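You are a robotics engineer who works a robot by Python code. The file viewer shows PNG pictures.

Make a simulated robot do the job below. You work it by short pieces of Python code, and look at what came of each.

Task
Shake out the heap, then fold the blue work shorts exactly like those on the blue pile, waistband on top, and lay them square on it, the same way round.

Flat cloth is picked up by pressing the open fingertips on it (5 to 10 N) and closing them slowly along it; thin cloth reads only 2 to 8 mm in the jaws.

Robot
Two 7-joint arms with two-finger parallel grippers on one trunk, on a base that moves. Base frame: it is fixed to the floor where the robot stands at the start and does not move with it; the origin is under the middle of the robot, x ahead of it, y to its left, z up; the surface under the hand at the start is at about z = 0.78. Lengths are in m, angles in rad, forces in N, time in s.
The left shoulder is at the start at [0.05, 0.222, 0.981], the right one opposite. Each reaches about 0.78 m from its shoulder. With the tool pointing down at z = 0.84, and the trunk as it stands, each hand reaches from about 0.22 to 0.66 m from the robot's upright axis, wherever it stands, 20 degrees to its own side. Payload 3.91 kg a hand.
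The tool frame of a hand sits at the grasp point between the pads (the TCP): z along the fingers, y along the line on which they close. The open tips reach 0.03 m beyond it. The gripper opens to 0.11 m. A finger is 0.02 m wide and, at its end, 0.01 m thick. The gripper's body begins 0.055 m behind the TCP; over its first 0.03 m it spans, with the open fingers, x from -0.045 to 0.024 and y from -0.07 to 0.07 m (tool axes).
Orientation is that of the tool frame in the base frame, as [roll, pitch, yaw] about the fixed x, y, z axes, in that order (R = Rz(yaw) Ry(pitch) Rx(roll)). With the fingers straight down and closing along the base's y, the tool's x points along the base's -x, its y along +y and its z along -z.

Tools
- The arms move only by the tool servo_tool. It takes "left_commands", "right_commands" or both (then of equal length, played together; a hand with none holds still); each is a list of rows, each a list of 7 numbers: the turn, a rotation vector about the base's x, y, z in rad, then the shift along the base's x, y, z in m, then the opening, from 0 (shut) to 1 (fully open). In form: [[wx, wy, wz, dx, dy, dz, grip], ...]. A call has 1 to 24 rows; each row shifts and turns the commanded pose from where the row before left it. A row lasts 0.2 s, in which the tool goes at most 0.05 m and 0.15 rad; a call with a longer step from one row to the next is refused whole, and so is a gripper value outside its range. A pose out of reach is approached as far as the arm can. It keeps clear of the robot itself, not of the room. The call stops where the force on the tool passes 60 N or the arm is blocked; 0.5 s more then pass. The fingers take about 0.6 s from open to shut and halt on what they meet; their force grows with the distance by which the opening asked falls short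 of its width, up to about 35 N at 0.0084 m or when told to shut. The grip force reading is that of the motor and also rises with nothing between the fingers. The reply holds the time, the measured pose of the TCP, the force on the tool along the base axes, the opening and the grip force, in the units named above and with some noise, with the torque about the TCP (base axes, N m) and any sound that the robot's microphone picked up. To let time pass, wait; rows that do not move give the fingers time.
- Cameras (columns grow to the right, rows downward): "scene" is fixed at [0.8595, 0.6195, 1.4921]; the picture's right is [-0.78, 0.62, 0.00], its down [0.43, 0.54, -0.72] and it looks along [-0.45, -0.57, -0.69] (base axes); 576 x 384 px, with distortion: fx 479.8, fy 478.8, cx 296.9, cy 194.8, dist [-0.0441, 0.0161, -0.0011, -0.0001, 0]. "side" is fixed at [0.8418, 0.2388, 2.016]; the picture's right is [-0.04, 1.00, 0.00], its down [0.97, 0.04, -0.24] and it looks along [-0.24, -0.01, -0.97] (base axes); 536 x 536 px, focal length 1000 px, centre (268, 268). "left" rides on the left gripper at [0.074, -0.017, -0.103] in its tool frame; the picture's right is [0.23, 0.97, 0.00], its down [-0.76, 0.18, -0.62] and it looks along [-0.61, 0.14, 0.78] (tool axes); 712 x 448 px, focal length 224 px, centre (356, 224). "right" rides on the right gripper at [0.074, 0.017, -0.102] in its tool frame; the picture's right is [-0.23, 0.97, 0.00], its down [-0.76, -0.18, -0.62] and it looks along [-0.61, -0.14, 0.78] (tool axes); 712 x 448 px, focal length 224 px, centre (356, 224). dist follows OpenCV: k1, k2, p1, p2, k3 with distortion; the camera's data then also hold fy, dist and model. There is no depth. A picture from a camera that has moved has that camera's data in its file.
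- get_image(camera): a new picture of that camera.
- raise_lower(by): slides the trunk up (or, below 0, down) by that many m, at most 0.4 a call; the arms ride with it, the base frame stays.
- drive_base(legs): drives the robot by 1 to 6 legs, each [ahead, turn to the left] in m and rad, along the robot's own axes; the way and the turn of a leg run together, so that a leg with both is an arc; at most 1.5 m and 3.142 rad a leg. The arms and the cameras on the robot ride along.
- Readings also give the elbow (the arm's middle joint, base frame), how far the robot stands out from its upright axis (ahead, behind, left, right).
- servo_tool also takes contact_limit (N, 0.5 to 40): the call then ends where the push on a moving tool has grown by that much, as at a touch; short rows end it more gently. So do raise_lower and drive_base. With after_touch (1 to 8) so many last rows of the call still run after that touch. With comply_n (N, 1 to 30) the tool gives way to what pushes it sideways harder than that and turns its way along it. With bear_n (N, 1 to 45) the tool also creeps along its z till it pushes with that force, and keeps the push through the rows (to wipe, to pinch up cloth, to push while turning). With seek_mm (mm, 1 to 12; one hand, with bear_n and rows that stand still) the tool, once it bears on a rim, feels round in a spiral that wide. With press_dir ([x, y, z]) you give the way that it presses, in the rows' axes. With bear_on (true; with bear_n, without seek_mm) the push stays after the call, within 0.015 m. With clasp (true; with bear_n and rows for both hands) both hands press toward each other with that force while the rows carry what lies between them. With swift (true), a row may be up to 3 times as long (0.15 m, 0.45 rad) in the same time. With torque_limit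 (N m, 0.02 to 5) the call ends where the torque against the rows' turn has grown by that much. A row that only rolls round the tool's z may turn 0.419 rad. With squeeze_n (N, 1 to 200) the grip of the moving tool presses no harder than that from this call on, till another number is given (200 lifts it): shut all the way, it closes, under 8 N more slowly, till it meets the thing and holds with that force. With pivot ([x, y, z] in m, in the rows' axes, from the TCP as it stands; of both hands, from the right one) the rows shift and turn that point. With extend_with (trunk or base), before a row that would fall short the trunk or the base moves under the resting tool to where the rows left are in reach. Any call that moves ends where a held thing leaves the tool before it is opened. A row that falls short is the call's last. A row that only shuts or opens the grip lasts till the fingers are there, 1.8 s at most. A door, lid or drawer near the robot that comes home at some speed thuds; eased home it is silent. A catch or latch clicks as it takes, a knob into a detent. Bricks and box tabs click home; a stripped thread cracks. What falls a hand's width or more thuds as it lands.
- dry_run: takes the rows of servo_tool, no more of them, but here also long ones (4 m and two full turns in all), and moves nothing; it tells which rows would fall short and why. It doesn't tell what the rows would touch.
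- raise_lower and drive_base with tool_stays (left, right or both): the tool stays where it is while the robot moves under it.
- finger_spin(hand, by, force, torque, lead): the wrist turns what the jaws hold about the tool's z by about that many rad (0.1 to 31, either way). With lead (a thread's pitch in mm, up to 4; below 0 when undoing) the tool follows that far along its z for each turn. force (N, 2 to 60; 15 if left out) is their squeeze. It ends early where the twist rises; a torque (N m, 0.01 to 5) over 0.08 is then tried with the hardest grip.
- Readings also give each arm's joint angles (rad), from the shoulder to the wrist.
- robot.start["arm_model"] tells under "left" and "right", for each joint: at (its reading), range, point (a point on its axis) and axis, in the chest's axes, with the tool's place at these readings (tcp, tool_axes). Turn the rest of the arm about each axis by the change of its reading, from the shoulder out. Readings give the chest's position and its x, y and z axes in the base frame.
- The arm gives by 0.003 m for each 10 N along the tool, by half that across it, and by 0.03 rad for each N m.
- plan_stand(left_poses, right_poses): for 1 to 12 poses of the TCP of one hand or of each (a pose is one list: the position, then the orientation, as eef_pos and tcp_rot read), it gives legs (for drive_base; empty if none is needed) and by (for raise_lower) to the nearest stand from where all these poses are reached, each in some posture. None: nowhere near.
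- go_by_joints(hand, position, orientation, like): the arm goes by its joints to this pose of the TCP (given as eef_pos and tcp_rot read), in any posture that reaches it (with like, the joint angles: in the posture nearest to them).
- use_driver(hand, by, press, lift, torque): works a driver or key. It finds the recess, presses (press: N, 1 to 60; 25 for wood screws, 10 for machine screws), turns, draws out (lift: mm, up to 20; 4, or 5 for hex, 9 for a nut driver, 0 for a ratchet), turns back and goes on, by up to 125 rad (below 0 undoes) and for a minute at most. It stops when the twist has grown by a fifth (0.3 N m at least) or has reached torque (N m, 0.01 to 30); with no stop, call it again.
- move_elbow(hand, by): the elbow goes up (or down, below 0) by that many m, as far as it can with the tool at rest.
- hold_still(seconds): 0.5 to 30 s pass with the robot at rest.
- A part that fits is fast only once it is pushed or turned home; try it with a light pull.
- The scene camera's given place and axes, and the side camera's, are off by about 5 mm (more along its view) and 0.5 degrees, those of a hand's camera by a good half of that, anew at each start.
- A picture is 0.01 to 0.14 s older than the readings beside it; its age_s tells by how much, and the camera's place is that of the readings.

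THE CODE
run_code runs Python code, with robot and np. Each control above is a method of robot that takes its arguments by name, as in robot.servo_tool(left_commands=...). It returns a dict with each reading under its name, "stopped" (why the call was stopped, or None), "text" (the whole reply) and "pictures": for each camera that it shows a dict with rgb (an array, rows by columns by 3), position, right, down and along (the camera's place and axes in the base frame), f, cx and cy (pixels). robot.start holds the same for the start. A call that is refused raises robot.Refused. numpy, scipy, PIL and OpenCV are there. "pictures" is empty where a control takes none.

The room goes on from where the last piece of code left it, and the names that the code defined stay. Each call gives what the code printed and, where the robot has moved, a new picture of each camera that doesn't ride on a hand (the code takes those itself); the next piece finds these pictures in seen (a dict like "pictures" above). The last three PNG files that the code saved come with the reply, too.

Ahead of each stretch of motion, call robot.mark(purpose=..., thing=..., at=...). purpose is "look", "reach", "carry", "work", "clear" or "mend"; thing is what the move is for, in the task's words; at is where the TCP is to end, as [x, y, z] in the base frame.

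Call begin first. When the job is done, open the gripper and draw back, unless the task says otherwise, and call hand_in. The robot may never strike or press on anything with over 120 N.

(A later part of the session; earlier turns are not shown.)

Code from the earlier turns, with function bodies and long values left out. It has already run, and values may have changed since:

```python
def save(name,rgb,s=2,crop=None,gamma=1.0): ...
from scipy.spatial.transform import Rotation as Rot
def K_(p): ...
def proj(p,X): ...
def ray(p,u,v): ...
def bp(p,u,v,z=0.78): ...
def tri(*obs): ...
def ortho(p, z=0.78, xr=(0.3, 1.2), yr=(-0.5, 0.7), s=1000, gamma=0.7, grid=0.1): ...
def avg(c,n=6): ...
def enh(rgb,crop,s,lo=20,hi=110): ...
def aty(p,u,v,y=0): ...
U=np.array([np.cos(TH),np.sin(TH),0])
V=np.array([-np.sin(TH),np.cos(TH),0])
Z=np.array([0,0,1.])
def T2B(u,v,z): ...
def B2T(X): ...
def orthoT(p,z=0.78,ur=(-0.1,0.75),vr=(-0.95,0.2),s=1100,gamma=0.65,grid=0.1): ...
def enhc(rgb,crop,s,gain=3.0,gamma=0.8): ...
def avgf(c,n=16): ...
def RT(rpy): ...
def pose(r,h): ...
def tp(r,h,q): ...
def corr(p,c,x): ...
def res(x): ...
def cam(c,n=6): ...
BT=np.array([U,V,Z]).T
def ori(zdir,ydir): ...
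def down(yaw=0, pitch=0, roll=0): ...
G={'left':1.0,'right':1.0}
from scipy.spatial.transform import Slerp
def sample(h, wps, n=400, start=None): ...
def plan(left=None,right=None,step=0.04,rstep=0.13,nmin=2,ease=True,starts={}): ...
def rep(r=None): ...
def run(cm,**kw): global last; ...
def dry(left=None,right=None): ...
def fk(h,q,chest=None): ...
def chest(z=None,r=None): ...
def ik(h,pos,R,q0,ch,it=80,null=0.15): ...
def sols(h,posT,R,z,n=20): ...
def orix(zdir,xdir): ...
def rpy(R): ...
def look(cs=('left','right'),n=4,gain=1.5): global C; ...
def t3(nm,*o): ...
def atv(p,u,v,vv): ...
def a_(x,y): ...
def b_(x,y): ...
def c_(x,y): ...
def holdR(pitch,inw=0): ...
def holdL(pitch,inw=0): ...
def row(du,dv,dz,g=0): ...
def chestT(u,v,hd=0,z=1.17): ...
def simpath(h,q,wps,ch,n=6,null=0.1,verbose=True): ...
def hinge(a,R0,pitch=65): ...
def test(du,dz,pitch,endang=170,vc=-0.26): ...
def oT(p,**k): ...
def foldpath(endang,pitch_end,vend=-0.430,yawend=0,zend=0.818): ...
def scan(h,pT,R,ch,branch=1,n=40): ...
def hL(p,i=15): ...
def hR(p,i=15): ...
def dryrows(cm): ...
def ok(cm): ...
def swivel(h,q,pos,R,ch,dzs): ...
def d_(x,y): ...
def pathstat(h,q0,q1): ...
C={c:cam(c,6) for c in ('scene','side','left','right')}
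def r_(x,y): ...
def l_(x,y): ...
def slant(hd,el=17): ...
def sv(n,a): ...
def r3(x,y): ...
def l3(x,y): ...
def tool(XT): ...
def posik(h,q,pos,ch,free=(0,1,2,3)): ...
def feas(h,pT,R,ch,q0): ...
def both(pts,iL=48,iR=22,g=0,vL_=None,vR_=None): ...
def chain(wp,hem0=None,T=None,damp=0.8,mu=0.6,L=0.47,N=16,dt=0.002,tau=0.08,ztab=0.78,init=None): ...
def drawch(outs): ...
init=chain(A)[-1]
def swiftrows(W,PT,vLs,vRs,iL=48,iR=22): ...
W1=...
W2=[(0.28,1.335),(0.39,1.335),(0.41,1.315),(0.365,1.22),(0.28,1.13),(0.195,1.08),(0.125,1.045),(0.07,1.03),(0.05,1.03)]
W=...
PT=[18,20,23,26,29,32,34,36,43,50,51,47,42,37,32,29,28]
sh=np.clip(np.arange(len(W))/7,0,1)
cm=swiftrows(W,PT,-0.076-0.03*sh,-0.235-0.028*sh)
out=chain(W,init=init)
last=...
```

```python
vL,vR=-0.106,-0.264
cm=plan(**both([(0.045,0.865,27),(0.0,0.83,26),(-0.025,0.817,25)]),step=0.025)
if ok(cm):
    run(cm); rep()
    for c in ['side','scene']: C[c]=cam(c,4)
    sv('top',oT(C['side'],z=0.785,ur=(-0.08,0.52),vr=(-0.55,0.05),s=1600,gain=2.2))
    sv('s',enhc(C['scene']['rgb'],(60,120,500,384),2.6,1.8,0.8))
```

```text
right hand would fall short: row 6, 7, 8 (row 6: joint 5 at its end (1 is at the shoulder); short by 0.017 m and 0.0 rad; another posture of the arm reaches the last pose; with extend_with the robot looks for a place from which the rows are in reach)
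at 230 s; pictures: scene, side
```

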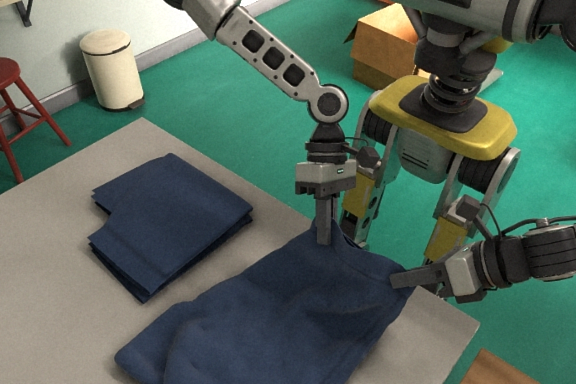

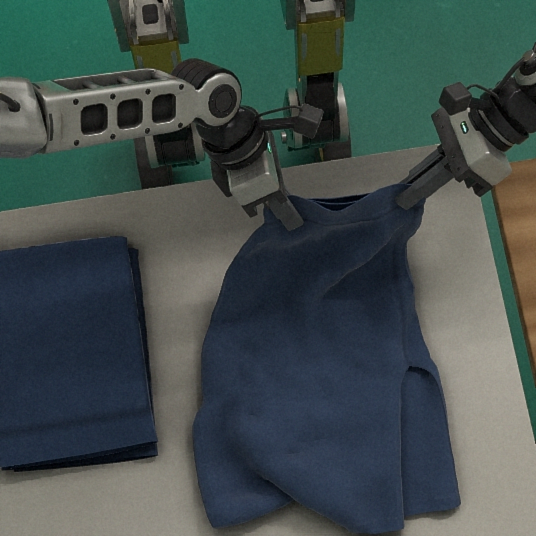

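```python
for pt in (25,15,5):
    for iR in (10,22,35):
        cm=plan(**both([(0.045,0.865,(28+pt)/2),(0.0,0.83,pt+2),(-0.025,0.817,pt)],iR=iR),step=0.025); print(pt,iR,dryrows(cm)[:150])
```

```text
25 10 every row is in reach
25 22 right hand would fall short: row 6, 7, 8 (row 6: joint 5 at its end (1 is at the shoulder); short by 0.02 m and 0.0 rad; another posture of the arm re
25 35 right hand would fall short: row 6, 7, 8 (row 6: joint 5 at its end (1 is at the shoulder); short by 0.008 m and 0.0 rad; another posture of the arm r
15 10 every row is in reach
15 22 every row is in reach
15 35 every row is in reach
5 10 every row is in reach
5 22 every row is in reach
5 35 every row is in reach
at 230 s; pictures: scene, side
```

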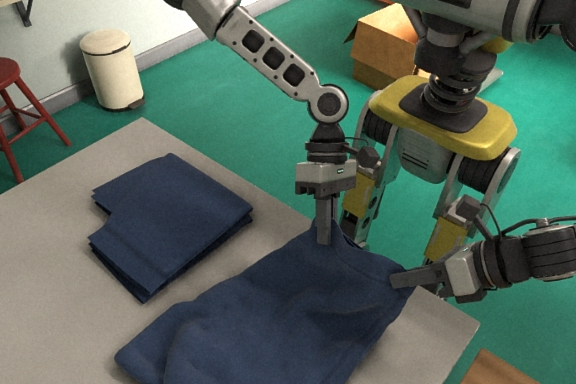

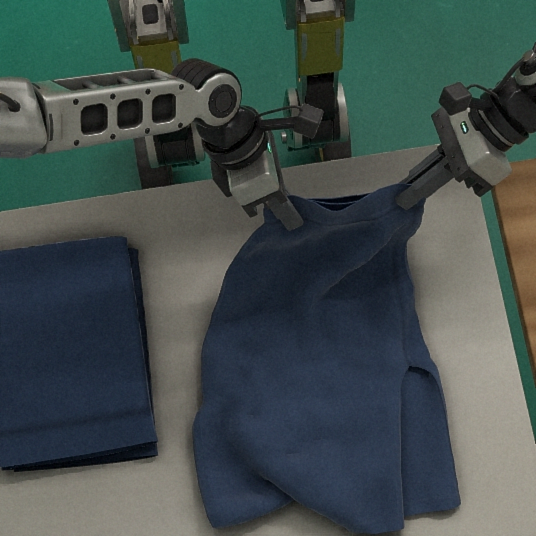

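```python
b=both([(0.05,0.865,23),(0.012,0.83,20),(-0.01,0.819,18)],iR=16)
cm=plan(**b,step=0.025)
if ok(cm):
    run(cm)
    if not last['stopped']:
        robot.mark(purpose='clear',thing='waistband',at=T2B(-0.01,vR-0.02,0.92).tolist())
        cm=plan(left=[((-0.022,vL,0.821),holdL(16,48),0.5),((-0.03,vL+0.035,0.87),holdL(10,42),0.55),((-0.01,vL+0.04,0.93),holdL(5,30),0.55)],
                right=[((-0.022,vR,0.821),holdR(16,16),0.5),((-0.028,vR-0.015,0.87),holdR(10,14),0.55),((0.0,vR-0.06,0.93),holdR(8,10),0.55)],step=0.03)
        for a in cm: 
            g=cm[a][0][6]; 
        pre={a:[row(-0.002,0,0,0.15),row(-0.003,0,0,0.3),row(-0.003,0,0,0.45)] for a in cm}
        run(pre)
        cm=plan(left=[((-0.026,vL+0.005,0.826),holdL(16,48),0.55),((-0.03,vL+0.035,0.87),holdL(10,42),0.55),((-0.01,vL+0.04,0.93),holdL(5,30),0.55)],
                right=[((-0.026,vR,0.826),holdR(15,16),0.55),((-0.028,vR-0.015,0.87),holdR(10,14),0.55),((0.0,vR-0.06,0.93),holdR(8,10),0.55)],step=0.03)
        if ok(cm): run(cm)
    rep()
    for c in ['side','scene','left','right']: C[c]=cam(c,4)
    sv('top',oT(C['side'],z=0.785,ur=(-0.08,0.52),vr=(-0.55,0.05),s=1600,gain=2.2))
    sv('s',enhc(C['scene']['rgb'],(60,120,500,384),2.6,1.8,0.8))
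    sv('l',enhc(C['left']['rgb'],(0,0,712,448),1.6,2.0,0.8))
```

```text
every row is in reach
["left joints allow a turn about the tool's z of: [1.396, -6.283]", "right joints allow a turn about the tool's z of: [2.967, -4.189]"]
["left joints allow a turn about the tool's z of: [1.396, -6.283]", "right joints allow a turn about the tool's z of: [2.967, -4.189]"]
every row is in reach
["left joints allow a turn about the tool's z of: [2.094, -3.84]", "right joints allow a turn about the tool's z of: [3.316, -4.014]"]
t 235.0 stopped None chest z 1.2159
left T [-0.01  -0.066  0.93 ] z [ 0.077 -0.5   -0.862] y [-0.996 -0.002 -0.088] F [-0.2, 1.0, 0.0] w 0.0603 gf 0.1 q [0.154, 1.492, -0.686, 2.412, -1.721, 0.829, -0.796] elb [-0.198  0.242  1.183]
right T [-0.    -0.324  0.93 ] z [ 0.134  0.182 -0.974] y [0.991 0.004 0.137] F [-1.7, 1.6, -0.8] w 0.0606 gf 0.1 q [1.766, 0.384, -2.182, 2.344, -2.066, 0.956, 0.499] elb [ 0.051 -0.597  1.26 ]
at 235 s; pictures: scene, side, top.png, s.png, l.png
```

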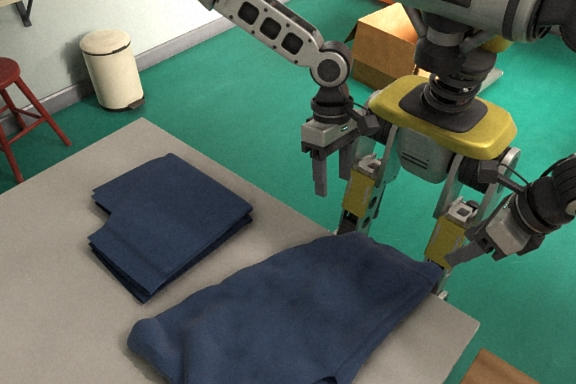

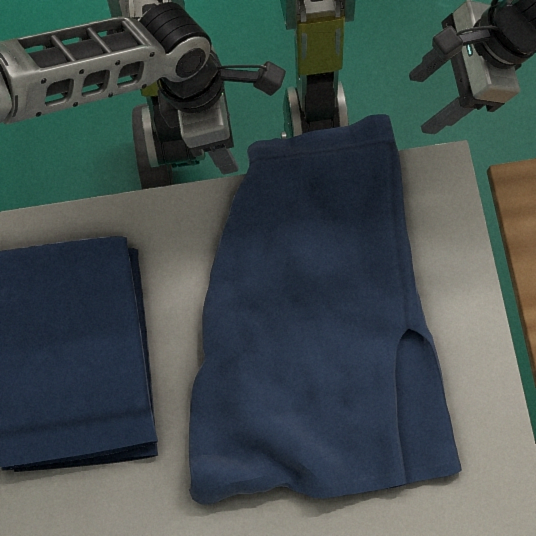

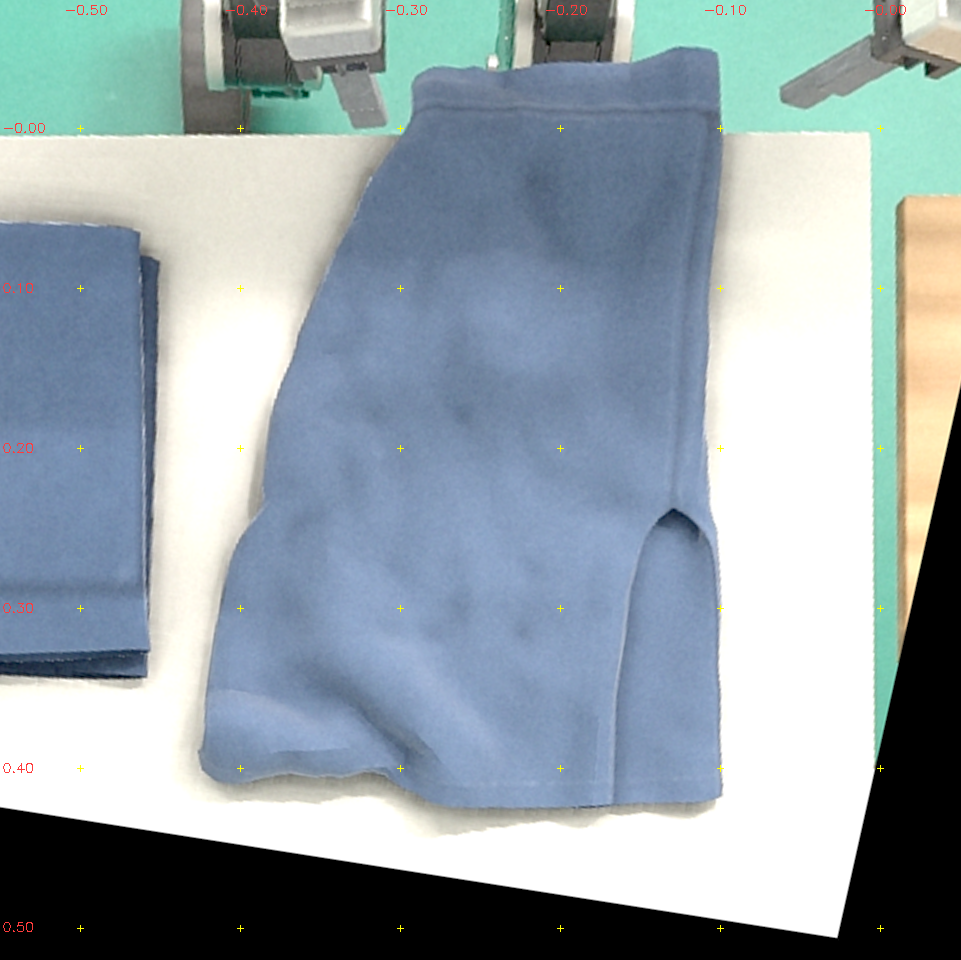

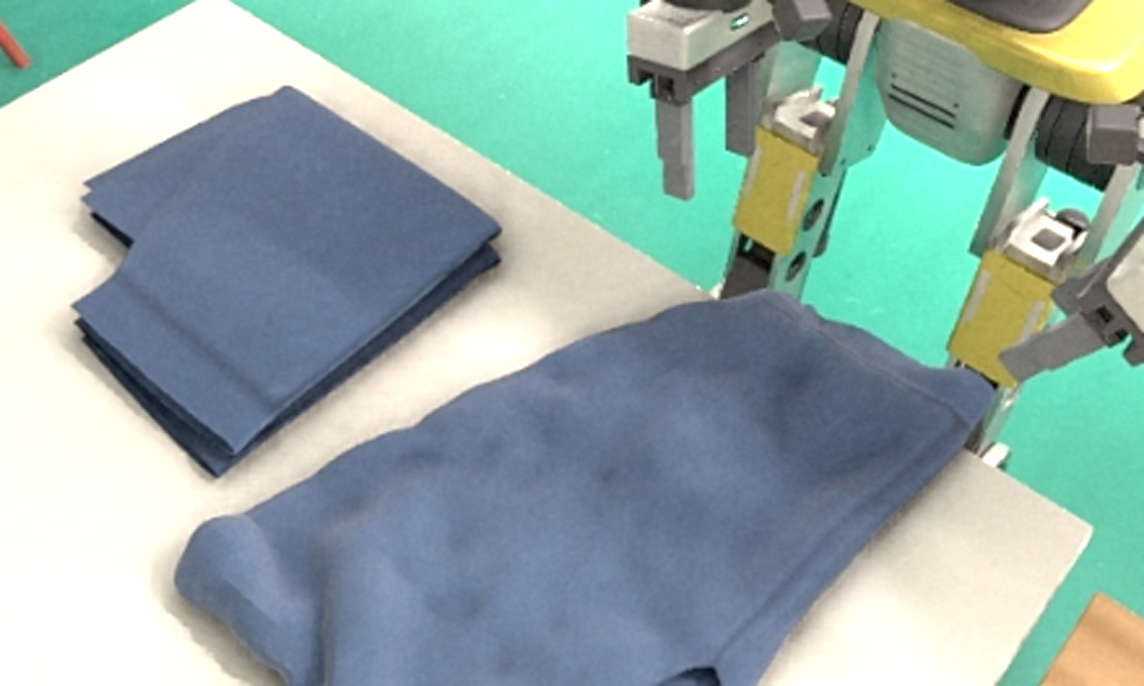

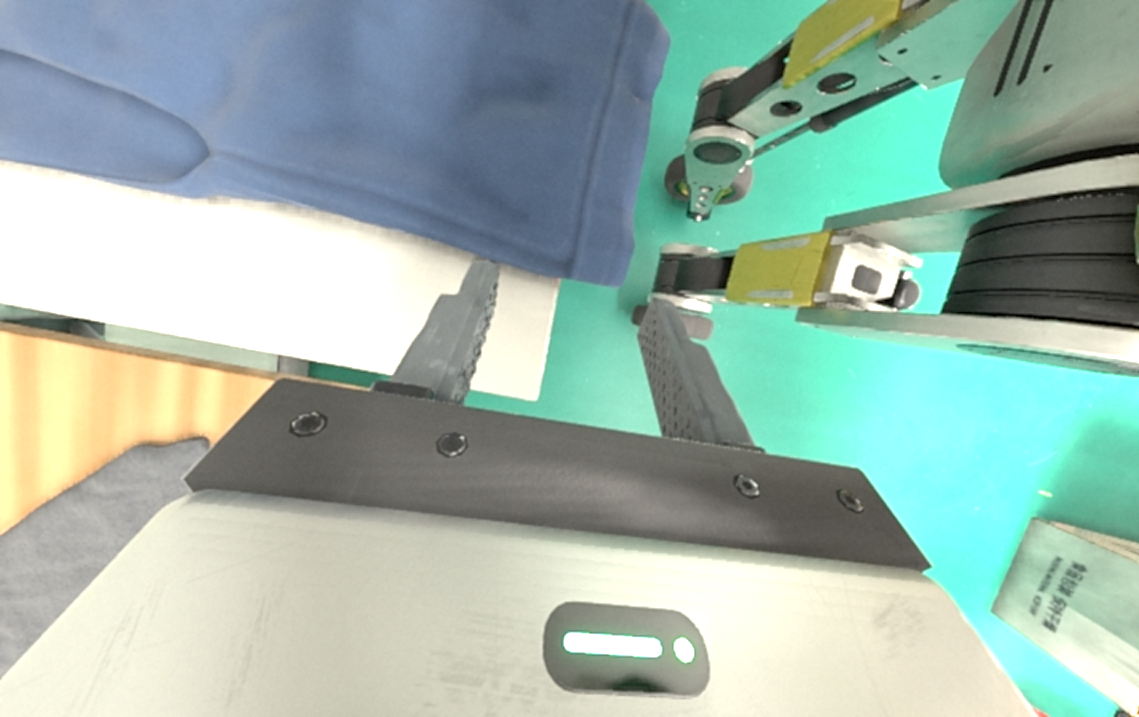

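```python
def pin(lean=0,side=0,yaw=0):
    # fingers down, closing along v, camera on the far side; lean>0 tips forward; side>0 tips to the left
    return Rot.from_rotvec(Z*np.radians(yaw)).as_matrix()@Rot.from_rotvec(U*np.radians(side)).as_matrix()@Rot.from_rotvec(-V*np.radians(lean)).as_matrix()@orix((0,0,-1),(1,0,0))
print(BT.T@pin(30,20))
qL=np.array(last['left_joint angles']); qR=np.array(last['right_joint angles'])
def chk(ch_,items):
    s=''
    q={'left':np.array([1.0,0.6,-1.0,1.5,-1.2,1.0,0.3]),'right':np.array([1.3,0.4,-1.4,1.3,-1.3,1.0,0.5])}
    for h,p,R in items:
        a=feas(h,p,R,ch_,q[h]); s+=' | %s e%.3f m%.2f q4 %.2f'%(h[0],a[1],a[3],a[0][3])
    return s
items=[('right',(0.36,-0.41,0.805),pin(30)),('right',(0.36,-0.075,1.06),pin(30,25)),('left',(0.045,-0.315,0.81),pin(0)),('left',(0.045,-0.085,1.0),pin(0,0)),('left',(0.385,-0.115,0.805),pin(32)),('right',(0.385,-0.345,0.805),pin(32))]
for bu,bv,hd in((-0.274,-0.275,0),(-0.274,-0.275,15),(-0.24,-0.27,12),(-0.24,-0.26,20),(-0.22,-0.26,10)):
    for cz in(1.2,1.1,1.0):
        print(bu,hd,cz,chk(chestT(bu,bv,hd,cz),items))
```

```text
[[ 0.866 -0.     0.5  ]
 [-0.171 -0.94   0.296]
 [ 0.47  -0.342 -0.814]]
-0.274 0 1.2  | r e0.000 m0.66 q4 0.87 | r e0.103 m0.00 q4 0.16 | l e0.000 m0.52 q4 1.66 | l e0.000 m0.19 q4 2.32 | l e0.000 m0.64 q4 0.71 | r e0.000 m0.35 q4 0.45
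-0.274 0 1.1  | r e0.000 m0.75 q4 1.15 | r e0.132 m0.00 q4 0.03 | l e0.000 m0.52 q4 1.83 | l e0.000 m0.25 q4 2.26 | l e0.000 m0.76 q4 1.03 | r e0.000 m0.55 q4 0.88
-0.274 0 1.0  | r e0.000 m0.84 q4 1.25 | r e0.107 m0.00 q4 0.08 | l e0.000 m0.53 q4 1.89 | l e0.000 m0.19 q4 2.08 | l e0.000 m0.84 q4 1.15 | r e0.000 m0.60 q4 1.01
-0.274 15 1.2  | r e0.000 m0.48 q4 1.27 | r e0.000 m0.45 q4 0.89 | l e0.000 m0.25 q4 1.43 | l e0.000 m0.43 q4 2.08 | l e0.044 m0.00 q4 0.03 | r e0.000 m0.51 q4 1.06
-0.274 15 1.1  | r e0.000 m0.62 q4 1.49 | r e0.000 m0.40 q4 0.78 | l e0.000 m0.25 q4 1.61 | l e0.000 m0.47 q4 2.03 | l e0.000 m0.11 q4 0.15 | r e0.000 m0.62 q4 1.30
-0.274 15 1.0  | r e0.000 m0.77 q4 1.59 | r e0.000 m0.19 q4 0.32 | l e0.000 m0.25 q4 1.67 | l e0.000 m0.31 q4 1.87 | l e0.000 m0.31 q4 0.58 | r e0.000 m0.79 q4 1.41
-0.24 12 1.2  | r e0.000 m0.41 q4 1.39 | r e0.000 m0.44 q4 1.04 | l e0.000 m0.30 q4 1.58 | l e0.000 m0.25 q4 2.26 | l e0.000 m0.34 q4 0.52 | r e0.000 m0.43 q4 1.20
-0.24 12 1.1  | r e0.000 m0.57 q4 1.61 | r e0.000 m0.41 q4 0.95 | l e0.000 m0.29 q4 1.76 | l e0.000 m0.30 q4 2.21 | l e0.000 m0.51 q4 0.91 | r e0.000 m0.57 q4 1.43
-0.24 12 1.0  | r e0.000 m0.74 q4 1.70 | r e0.000 m0.29 q4 0.65 | l e0.000 m0.29 q4 1.81 | l e0.000 m0.30 q4 2.03 | l e0.000 m0.56 q4 1.04 | r e0.000 m0.76 q4 1.53
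-0.24 20 1.2  | r e0.000 m0.36 q4 1.54 | r e0.000 m0.71 q4 1.30 | l e0.000 m0.15 q4 1.44 | l e0.000 m0.38 q4 2.13 | l e0.021 m0.08 q4 0.26 | r e0.000 m0.35 q4 1.38
-0.24 20 1.1  | r e0.000 m0.54 q4 1.75 | r e0.000 m0.68 q4 1.22 | l e0.000 m0.13 q4 1.62 | l e0.000 m0.43 q4 2.08 | l e0.000 m0.19 q4 0.54 | r e0.000 m0.52 q4 1.60
-0.24 20 1.0  | r e0.000 m0.67 q4 1.84 | r e0.000 m0.59 q4 1.00 | l e0.000 m0.13 q4 1.68 | l e0.000 m0.36 q4 1.91 | l e0.000 m0.27 q4 0.74 | r e0.000 m0.71 q4 1.70
-0.22 10 1.2  | r e0.000 m0.37 q4 1.46 | r e0.000 m0.45 q4 1.15 | l e0.000 m0.31 q4 1.64 | l e0.000 m0.15 q4 2.36 | l e0.000 m0.50 q4 0.83 | r e0.000 m0.39 q4 1.28
-0.22 10 1.1  | r e0.000 m0.55 q4 1.67 | r e0.000 m0.42 q4 1.06 | l e0.000 m0.28 q4 1.81 | l e0.000 m0.21 q4 2.30 | l e0.000 m0.62 q4 1.12 | r e0.000 m0.55 q4 1.50
-0.22 10 1.0  | r e0.000 m0.73 q4 1.77 | r e0.000 m0.33 q4 0.80 | l e0.000 m0.28 q4 1.87 | l e0.000 m0.29 q4 2.12 | l e0.000 m0.66 q4 1.23 | r e0.000 m0.75 q4 1.60
at 235 s; pictures: none, as the robot has not moved
```

```python
robot.mark(purpose='reach',thing='outer edge of the upper half of the shorts',at=T2B(0.36,-0.41,0.81).tolist())
last=robot.drive_base(legs=[[0.035,0.21]]); rep(); print(B2T(last['chest position']))
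cm=plan(left=[((0.02,-0.17,0.92),Slerp([0,1],Rot.from_matrix([pose(last,'left')[1],pin(0)]))(0.55).as_matrix(),0.5),((0.05,-0.325,0.87),pin(0),0.42)],
        right=[((0.19,-0.38,0.93),Slerp([0,1],Rot.from_matrix([pose(last,'right')[1],pin(28)]))(0.55).as_matrix(),0.5),((0.335,-0.412,0.875),pin(28),0.45)],step=0.04)
print(len(cm['left_commands']))
if ok(cm):
    run(cm); rep()
    for c in ['side','scene','left','right']: C[c]=cam(c,4)
    sv('r',enhc(C['right']['rgb'],(156,0,556,300),3,2.0,0.8))
    sv('l',enhc(C['left']['rgb'],(156,0,556,300),3,2.0,0.8))
```

```text
t 236.3 stopped None chest z 1.216
left T [-0.025 -0.013  0.93 ] z [ 0.179 -0.476 -0.861] y [-0.975 -0.206 -0.089] F [-0.1, -0.8, 1.0] w 0.0603 gf 0.1 q [0.15, 1.499, -0.688, 2.414, -1.717, 0.819, -0.801] elb [-0.271  0.25   1.184]
right T [ 0.039 -0.263  0.93 ] z [ 0.096  0.205 -0.974] y [0.969 0.206 0.139] F [-1.6, -0.5, -0.8] w 0.0606 gf 0.0 q [1.766, 0.382, -2.18, 2.34, -2.065, 0.958, 0.499] elb [ 0.144 -0.52   1.259]
[-0.24  -0.272  1.216]
15
every row is in reach
["left joints allow a turn about the tool's z of: [4.712, -1.92]", "right joints allow a turn about the tool's z of: [2.443, -4.712]"]
t 239.8 stopped None chest z 1.2152
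left T [ 0.05  -0.325  0.87 ] z [ 0.003  0.004 -1.   ] y [ 0.005 -1.    -0.004] F [-0.5, 0.9, -0.9] w 0.0453 gf 0.1 q [0.866, -0.084, -1.487, 1.641, -2.276, 1.737, 1.443] elb [-0.004 -0.044  1.025]
right T [ 0.336 -0.412  0.875] z [ 0.47  -0.002 -0.883] y [ 0.001 -1.     0.003] F [-0.3, 1.0, -0.4] w 0.0516 gf 0.0 q [1.447, 0.768, -1.974, 1.606, -2.239, 0.922, 1.381] elb [ 0.109 -0.626  1.179]
at 240 s; pictures: scene, side, r.png, l.png
```

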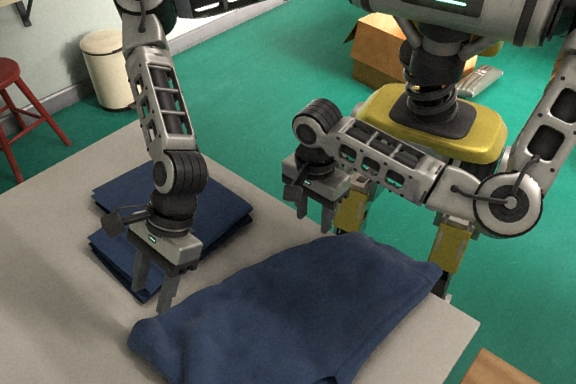

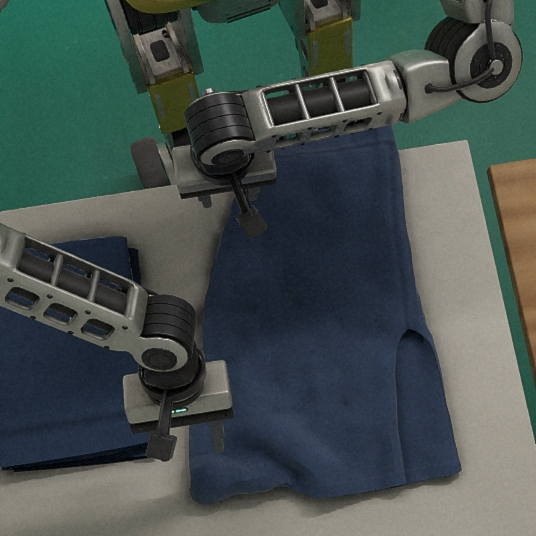

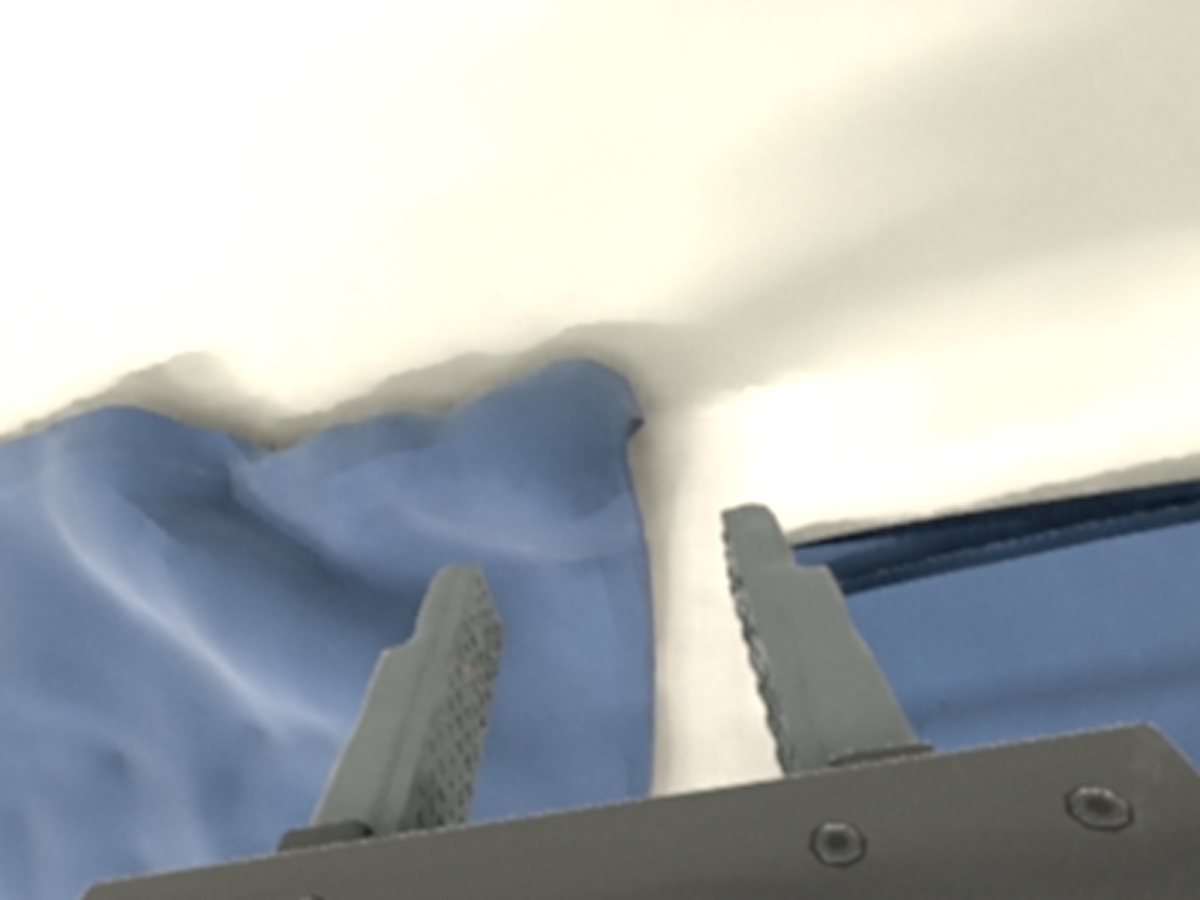

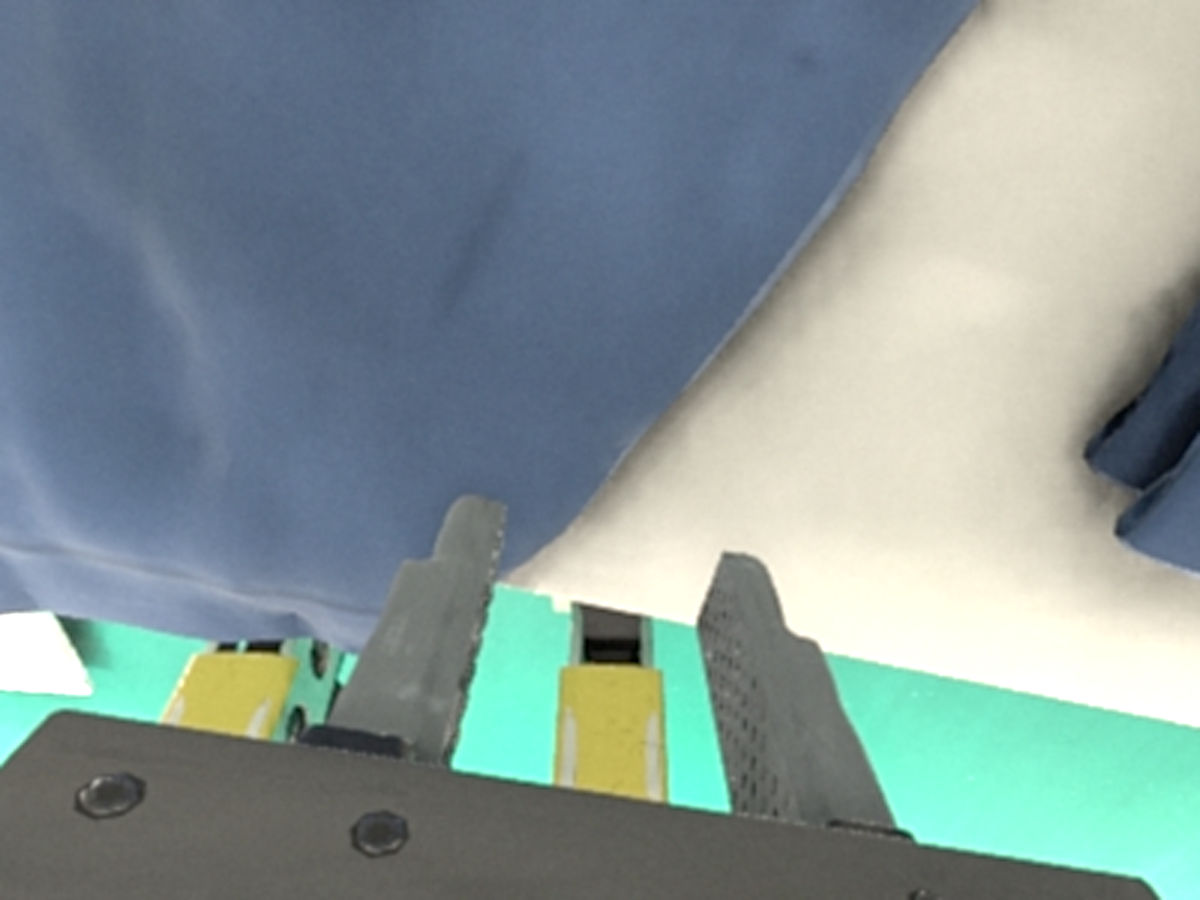

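```python
a=oT(C['left'],z=0.784,ur=(-0.04,0.16),vr=(-0.42,-0.22),s=3500,gain=1.8,grid=0.02)
b=oT(C['right'],z=0.784,ur=(0.27,0.47),vr=(-0.50,-0.30),s=3500,gain=1.8,grid=0.02)
sv('m',np.hstack([a,b]))
Rr=C['right']
t3('corner tip',(Rr,156+641/3,422/3),(C['side'],190,487))
sv('c',enhc(C['scene']['rgb'],(110,290,230,384),8,2.2,0.8))
```

```text
corner tip [ 0.388 -0.423  0.81 ] [0.0008, 0.0008]
at 240 s; pictures: m.png, c.png
```

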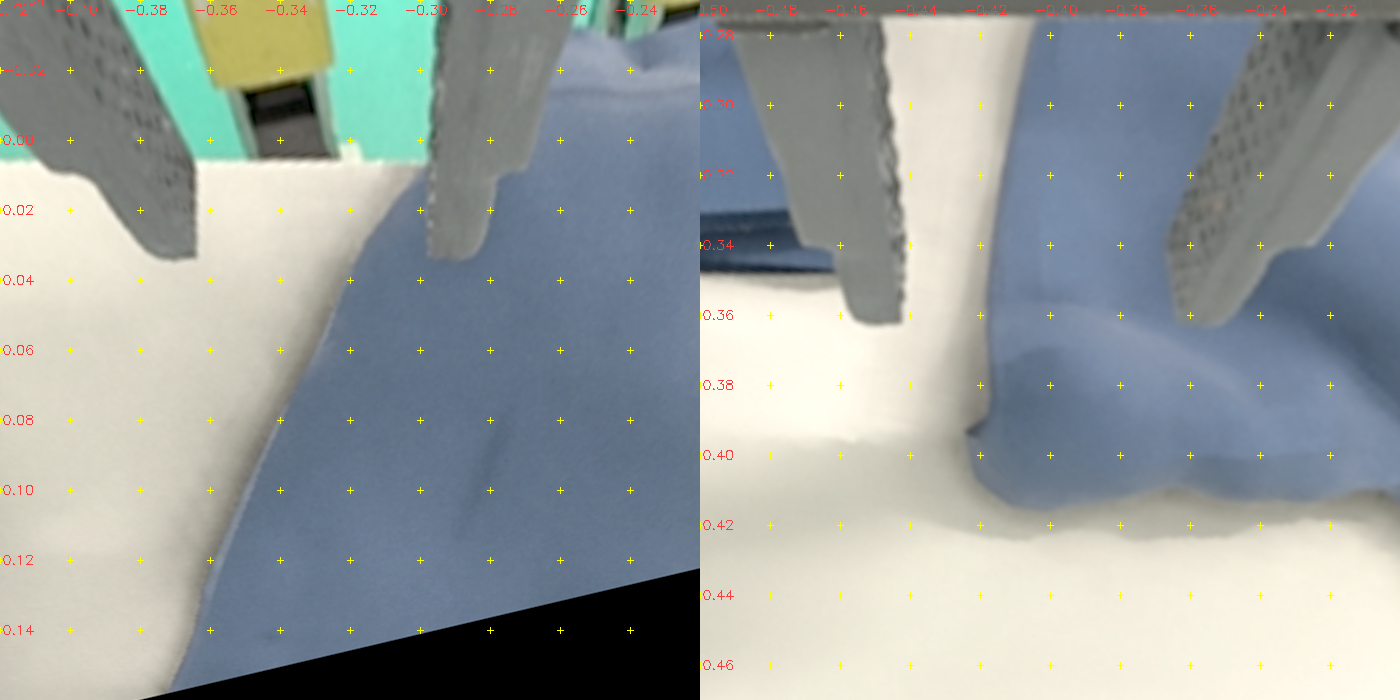

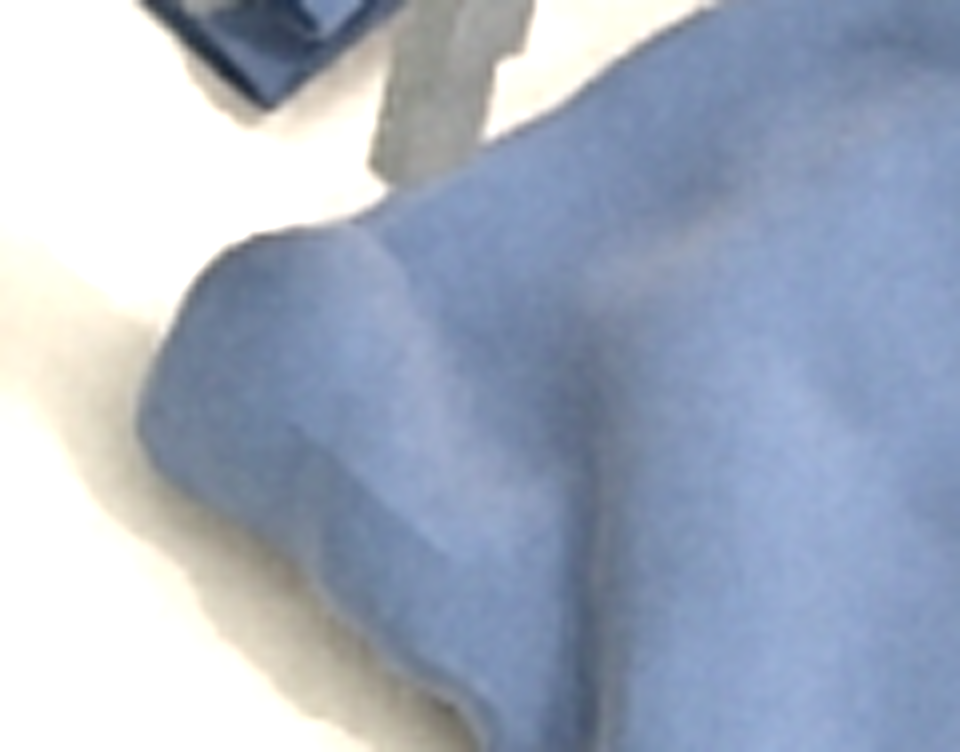

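```python
RLp=pin(0,4); RRp=pin(12,4)
tipL=np.array([0.06,-0.3245,0.7805]); tipR=np.array([0.352,-0.4105,0.7825])
zL=BT.T@RLp[:,2]; zR=BT.T@RRp[:,2]
pL=tipL-0.03*zL; pR=tipR-0.03*zR
up=np.array([0,0,0.005])
cm=plan(left=[(pL+up*4,RLp,0.041/0.11),(pL+up,RLp,0.041/0.11)],right=[(pR+up*4,RRp,0.043/0.11),(pR+up,RRp,0.043/0.11)],step=0.02)
if ok(cm):
    run(cm)
    last=robot.servo_tool(left_commands=[row(0,0,0,G['left'])]*6,right_commands=[row(0,0,0,G['right'])]*6,bear_n=6,press_dir=[0,0,-1])
    print(last['text'][-900:]); rep(); print(pL,pR)
    for c in ['left','right']: C[c]=cam(c,4)
    sv('r',np.hstack([enhc(C['left']['rgb'],(256,80,456,300),3.5,2.0,0.8),enhc(C['right']['rgb'],(256,80,456,300),3.5,2.0,0.8)]))
```

```text
every row is in reach
["left joints allow a turn about the tool's z of: [4.538, -1.92]", "right joints allow a turn about the tool's z of: [2.094, -3.84]"]
t: [-0.12, 0.07, 0.0]
left_gripper_width: 0.0423
left_grip_force: 0.6
left_joint angles: [0.826, -0.133, -1.574, 1.421, -2.328, 1.623, 1.361]
left_elbow: [0.347, 0.416, 1.019]
right_eef_pos: [0.7672, 0.1417, 0.8133]
right_tcp_rot: [-3.07, -0.209, 0.181]
right_force: [-2.0, -0.1, 6.0]
right_mean force: [-1.7, 0.15, 3.97]
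right_moment: [-0.23, -0.12, 0.07]
right_gripper_width: 0.0435
right_grip_force: 0.0
right_joint angles: [1.321, 0.625, -1.934, 1.19, -1.719, 0.834, 0.895]
right_elbow: [0.582, -0.075, 1.148]
left joints allow a turn about the tool's z of: [4.538, -1.92]
right joints allow a turn about the tool's z of: [2.094, -3.84]
trunk travel left (down, up): [-0.458, 0.025]
robot x, y, heading: [0.1614, 0.1658, 0.393]
stands out: [0.62, 0.29, 0.29, 0.45]
chest position: [0.1645, 0.1646, 1.2172]
chest axes: [[0.9234, 0.3839, 0.0009], [-0.3839, 0.9234, -0.0005], [-0.0011, 0.0001, 1.0]]
t 242.7 stopped None chest z 1.2172
left T [ 0.061 -0.326  0.812] z [ 0.     0.069 -0.998] y [-0.003 -0.998 -0.069] F [1.3, 2.4, 7.1] w 0.0423 gf 0.6 q [0.826, -0.133, -1.574, 1.421, -2.328, 1.623, 1.361] elb [-0.012 -0.061  1.019]
right T [ 0.345 -0.413  0.813] z [ 0.208  0.068 -0.976] y [-0.003 -0.998 -0.07 ] F [-2.0, -0.1, 6.0] w 0.0435 gf 0.0 q [1.321, 0.625, -1.934, 1.19, -1.719, 0.834, 0.895] elb [ 0.121 -0.589  1.148]
[ 0.06  -0.327  0.81 ] [ 0.346 -0.413  0.812]
at 246 s; pictures: scene, side, r.png
```

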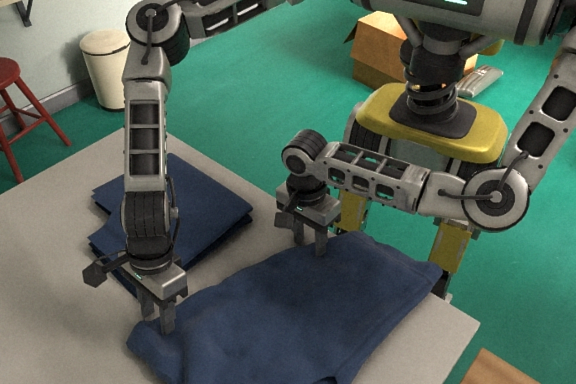

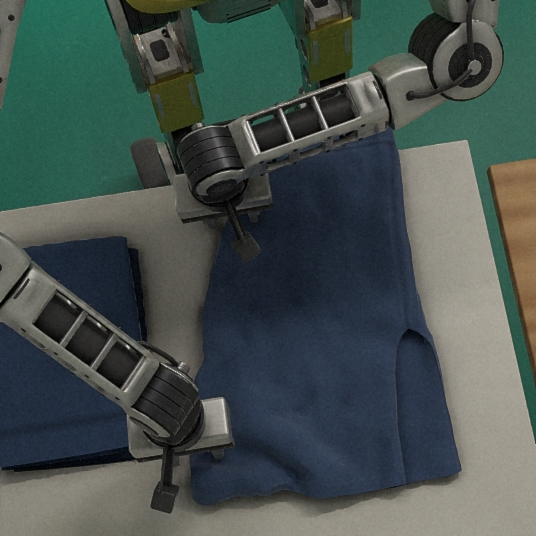

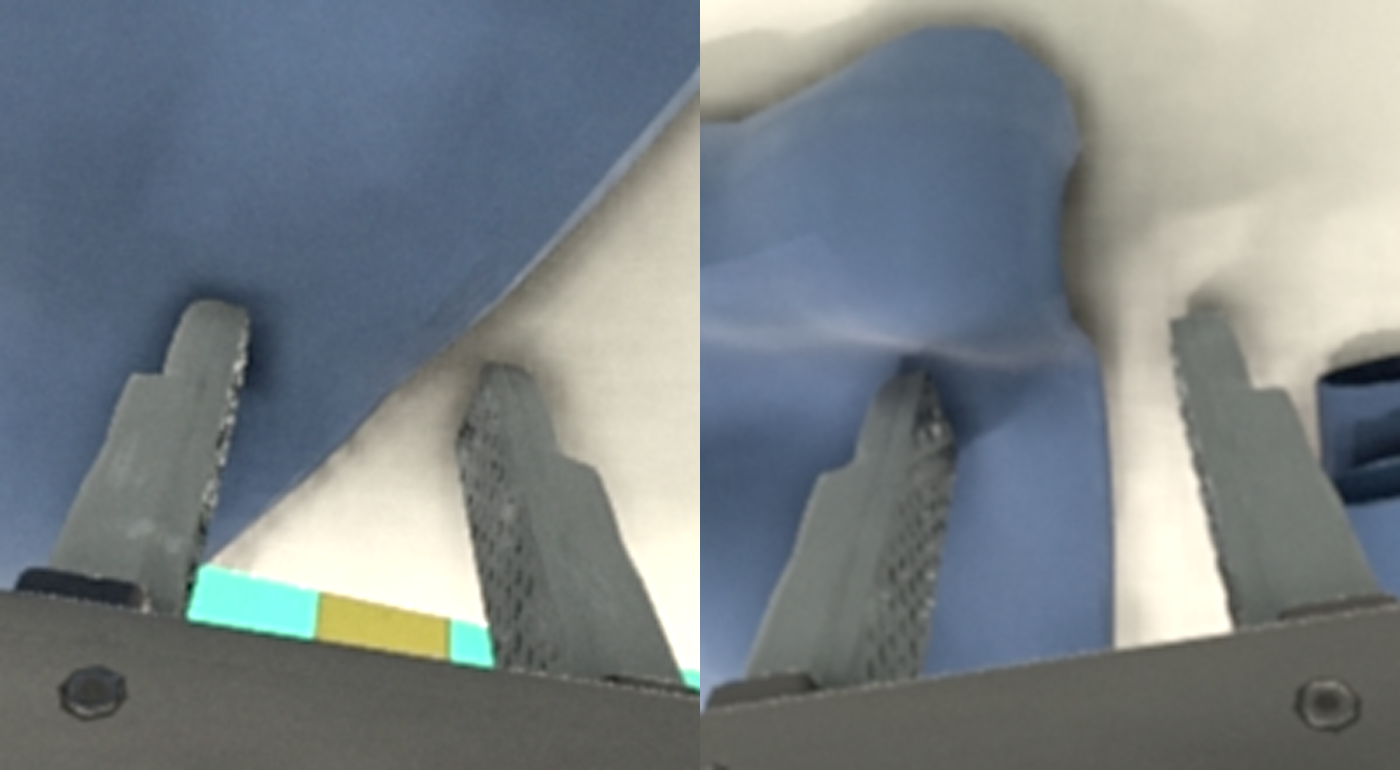

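```python
def pinchrows(h,dirT,n=7,wend=0.005):
    w0=last[h+'_gripper_width']; ws=np.linspace(w0,wend,n+1)[1:]; d=(w0-wend)/2/n*np.array(dirT,float)
    return [row(*d,max(w/0.11,0)) for w in ws[:-1]]+[row(*d,0)]+[row(0,0,0,0)]*2
run({'left_commands':pinchrows('left',(0,1,0)),'right_commands':pinchrows('right',(0,1,0))},bear_n=6,press_dir=[0,0,-1],squeeze_n=200); rep()
for c in ['left','right']: C[c]=cam(c,4)
sv('r',np.hstack([enhc(C['left']['rgb'],(256,80,456,300),3.5,2.0,0.8),enhc(C['right']['rgb'],(256,80,456,300),3.5,2.0,0.8)]))
```

```text
["left joints allow a turn about the tool's z of: [4.538, -1.92]", "right joints allow a turn about the tool's z of: [2.094, -3.84]"]
t 248.4 stopped None chest z 1.2172
left T [ 0.061 -0.31   0.813] z [ 0.003  0.065 -0.998] y [-0.011 -0.998 -0.065] F [1.6, 0.0, 6.3] w 0.0072 gf 19.8 q [0.833, -0.077, -1.571, 1.484, -2.325, 1.625, 1.358] elb [-0.012 -0.044  1.018]
right T [ 0.346 -0.392  0.813] z [ 0.212  0.07  -0.975] y [-0.003 -0.997 -0.072] F [-2.0, -1.9, 7.9] w 0.0027 gf 35.0 q [1.318, 0.578, -1.93, 1.175, -1.733, 0.843, 0.934] elb [ 0.126 -0.575  1.145]
at 248 s; pictures: scene, side, r.png
```

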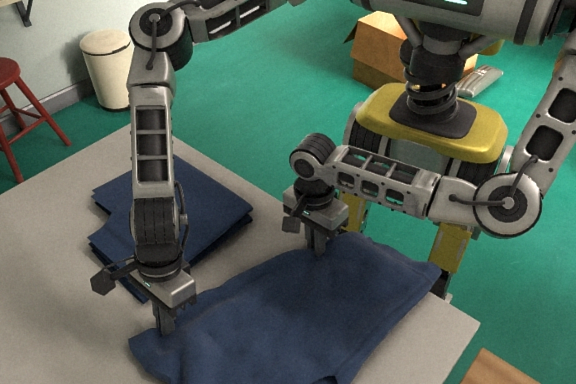

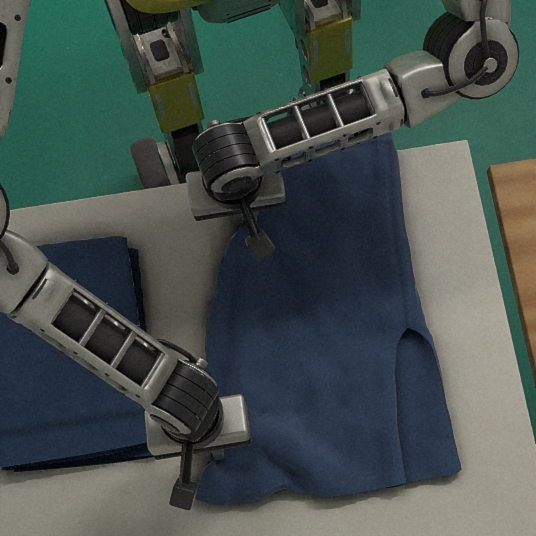

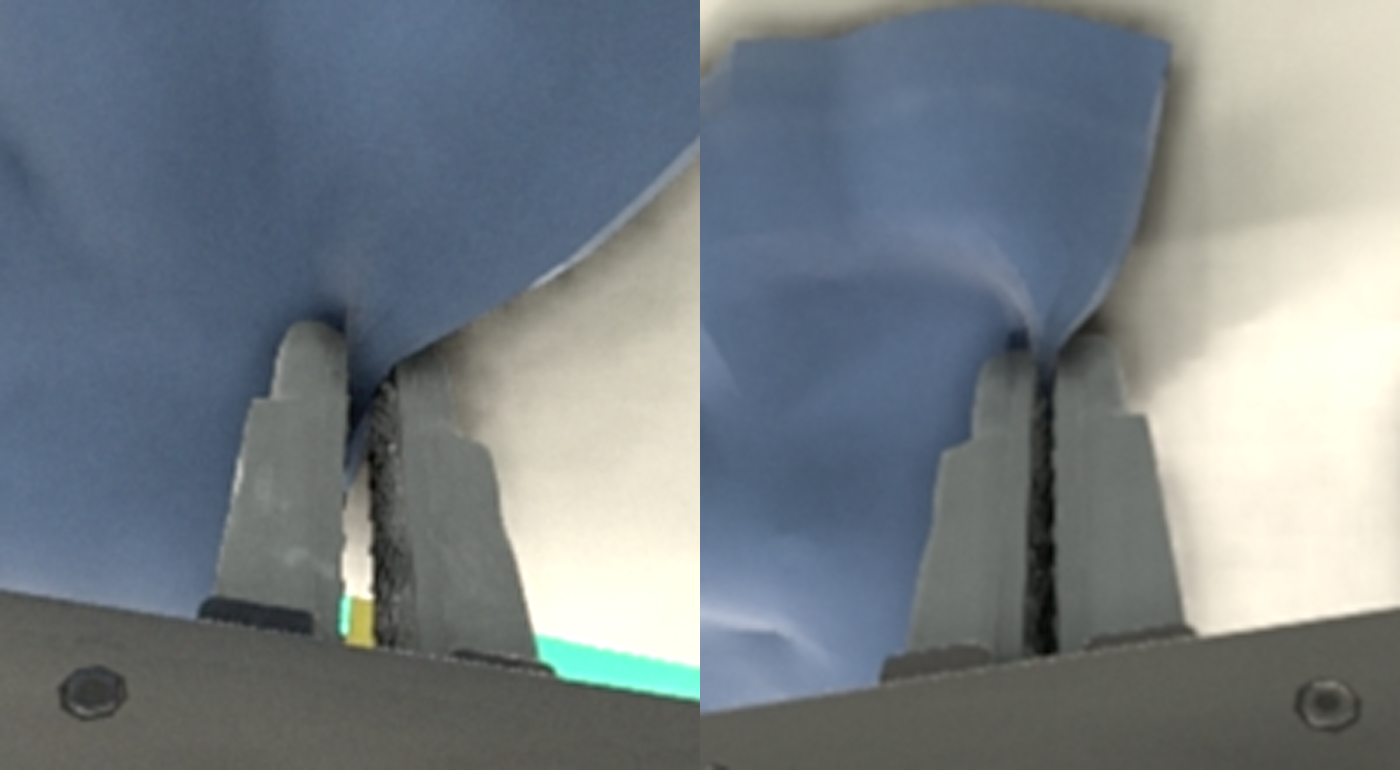

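```python
robot.mark(purpose='work',thing='blue work shorts: re-lay the upper half onto the lower',at=T2B(0.346,-0.33,0.81).tolist())
pL=B2T(last['left_eef_pos']); pR=B2T(last['right_eef_pos'])
cm=plan(left=[(pL+[0,0.003,0.025],RLp,0),(pL+[0,0.025,0.07],RLp,0)],right=[(pR+[0,0.003,0.03],RRp,0),(pR+[0,0.03,0.09],pin(14,4),0)],step=0.02)
if ok(cm):
    run(cm); rep()
    for c in ['left','right','side','scene']: C[c]=cam(c,4)
    sv('l',enhc(C['left']['rgb'],(156,0,556,300),3,2.0,0.8))
    sv('r',enhc(C['right']['rgb'],(156,0,556,300),3,2.0,0.8))
    sv('s',enhc(C['scene']['rgb'],(60,120,500,384),2.6,1.8,0.8))
```

```text
every row is in reach
["left joints allow a turn about the tool's z of: [4.538, -1.745]", "right joints allow a turn about the tool's z of: [1.92, -4.014]"]
t 250.1 stopped None chest z 1.2156
left T [ 0.061 -0.283  0.88 ] z [-0.005  0.074 -0.997] y [ 0.005 -0.997 -0.074] F [1.6, 0.5, -0.5] w 0.0063 gf 16.3 q [0.965, 0.007, -1.513, 1.703, -2.173, 1.763, 1.452] elb [ 0.011 -0.013  1.047]
right T [ 0.345 -0.363  0.9  ] z [ 0.234  0.068 -0.97 ] y [-0.    -0.998 -0.07 ] F [-1.5, 0.3, -2.7] w 0.0027 gf 35.2 q [1.492, 0.614, -1.894, 1.372, -1.744, 1.012, 1.052] elb [ 0.13  -0.584  1.189]
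at 250 s; pictures: scene, side, l.png, r.png, s.png
```

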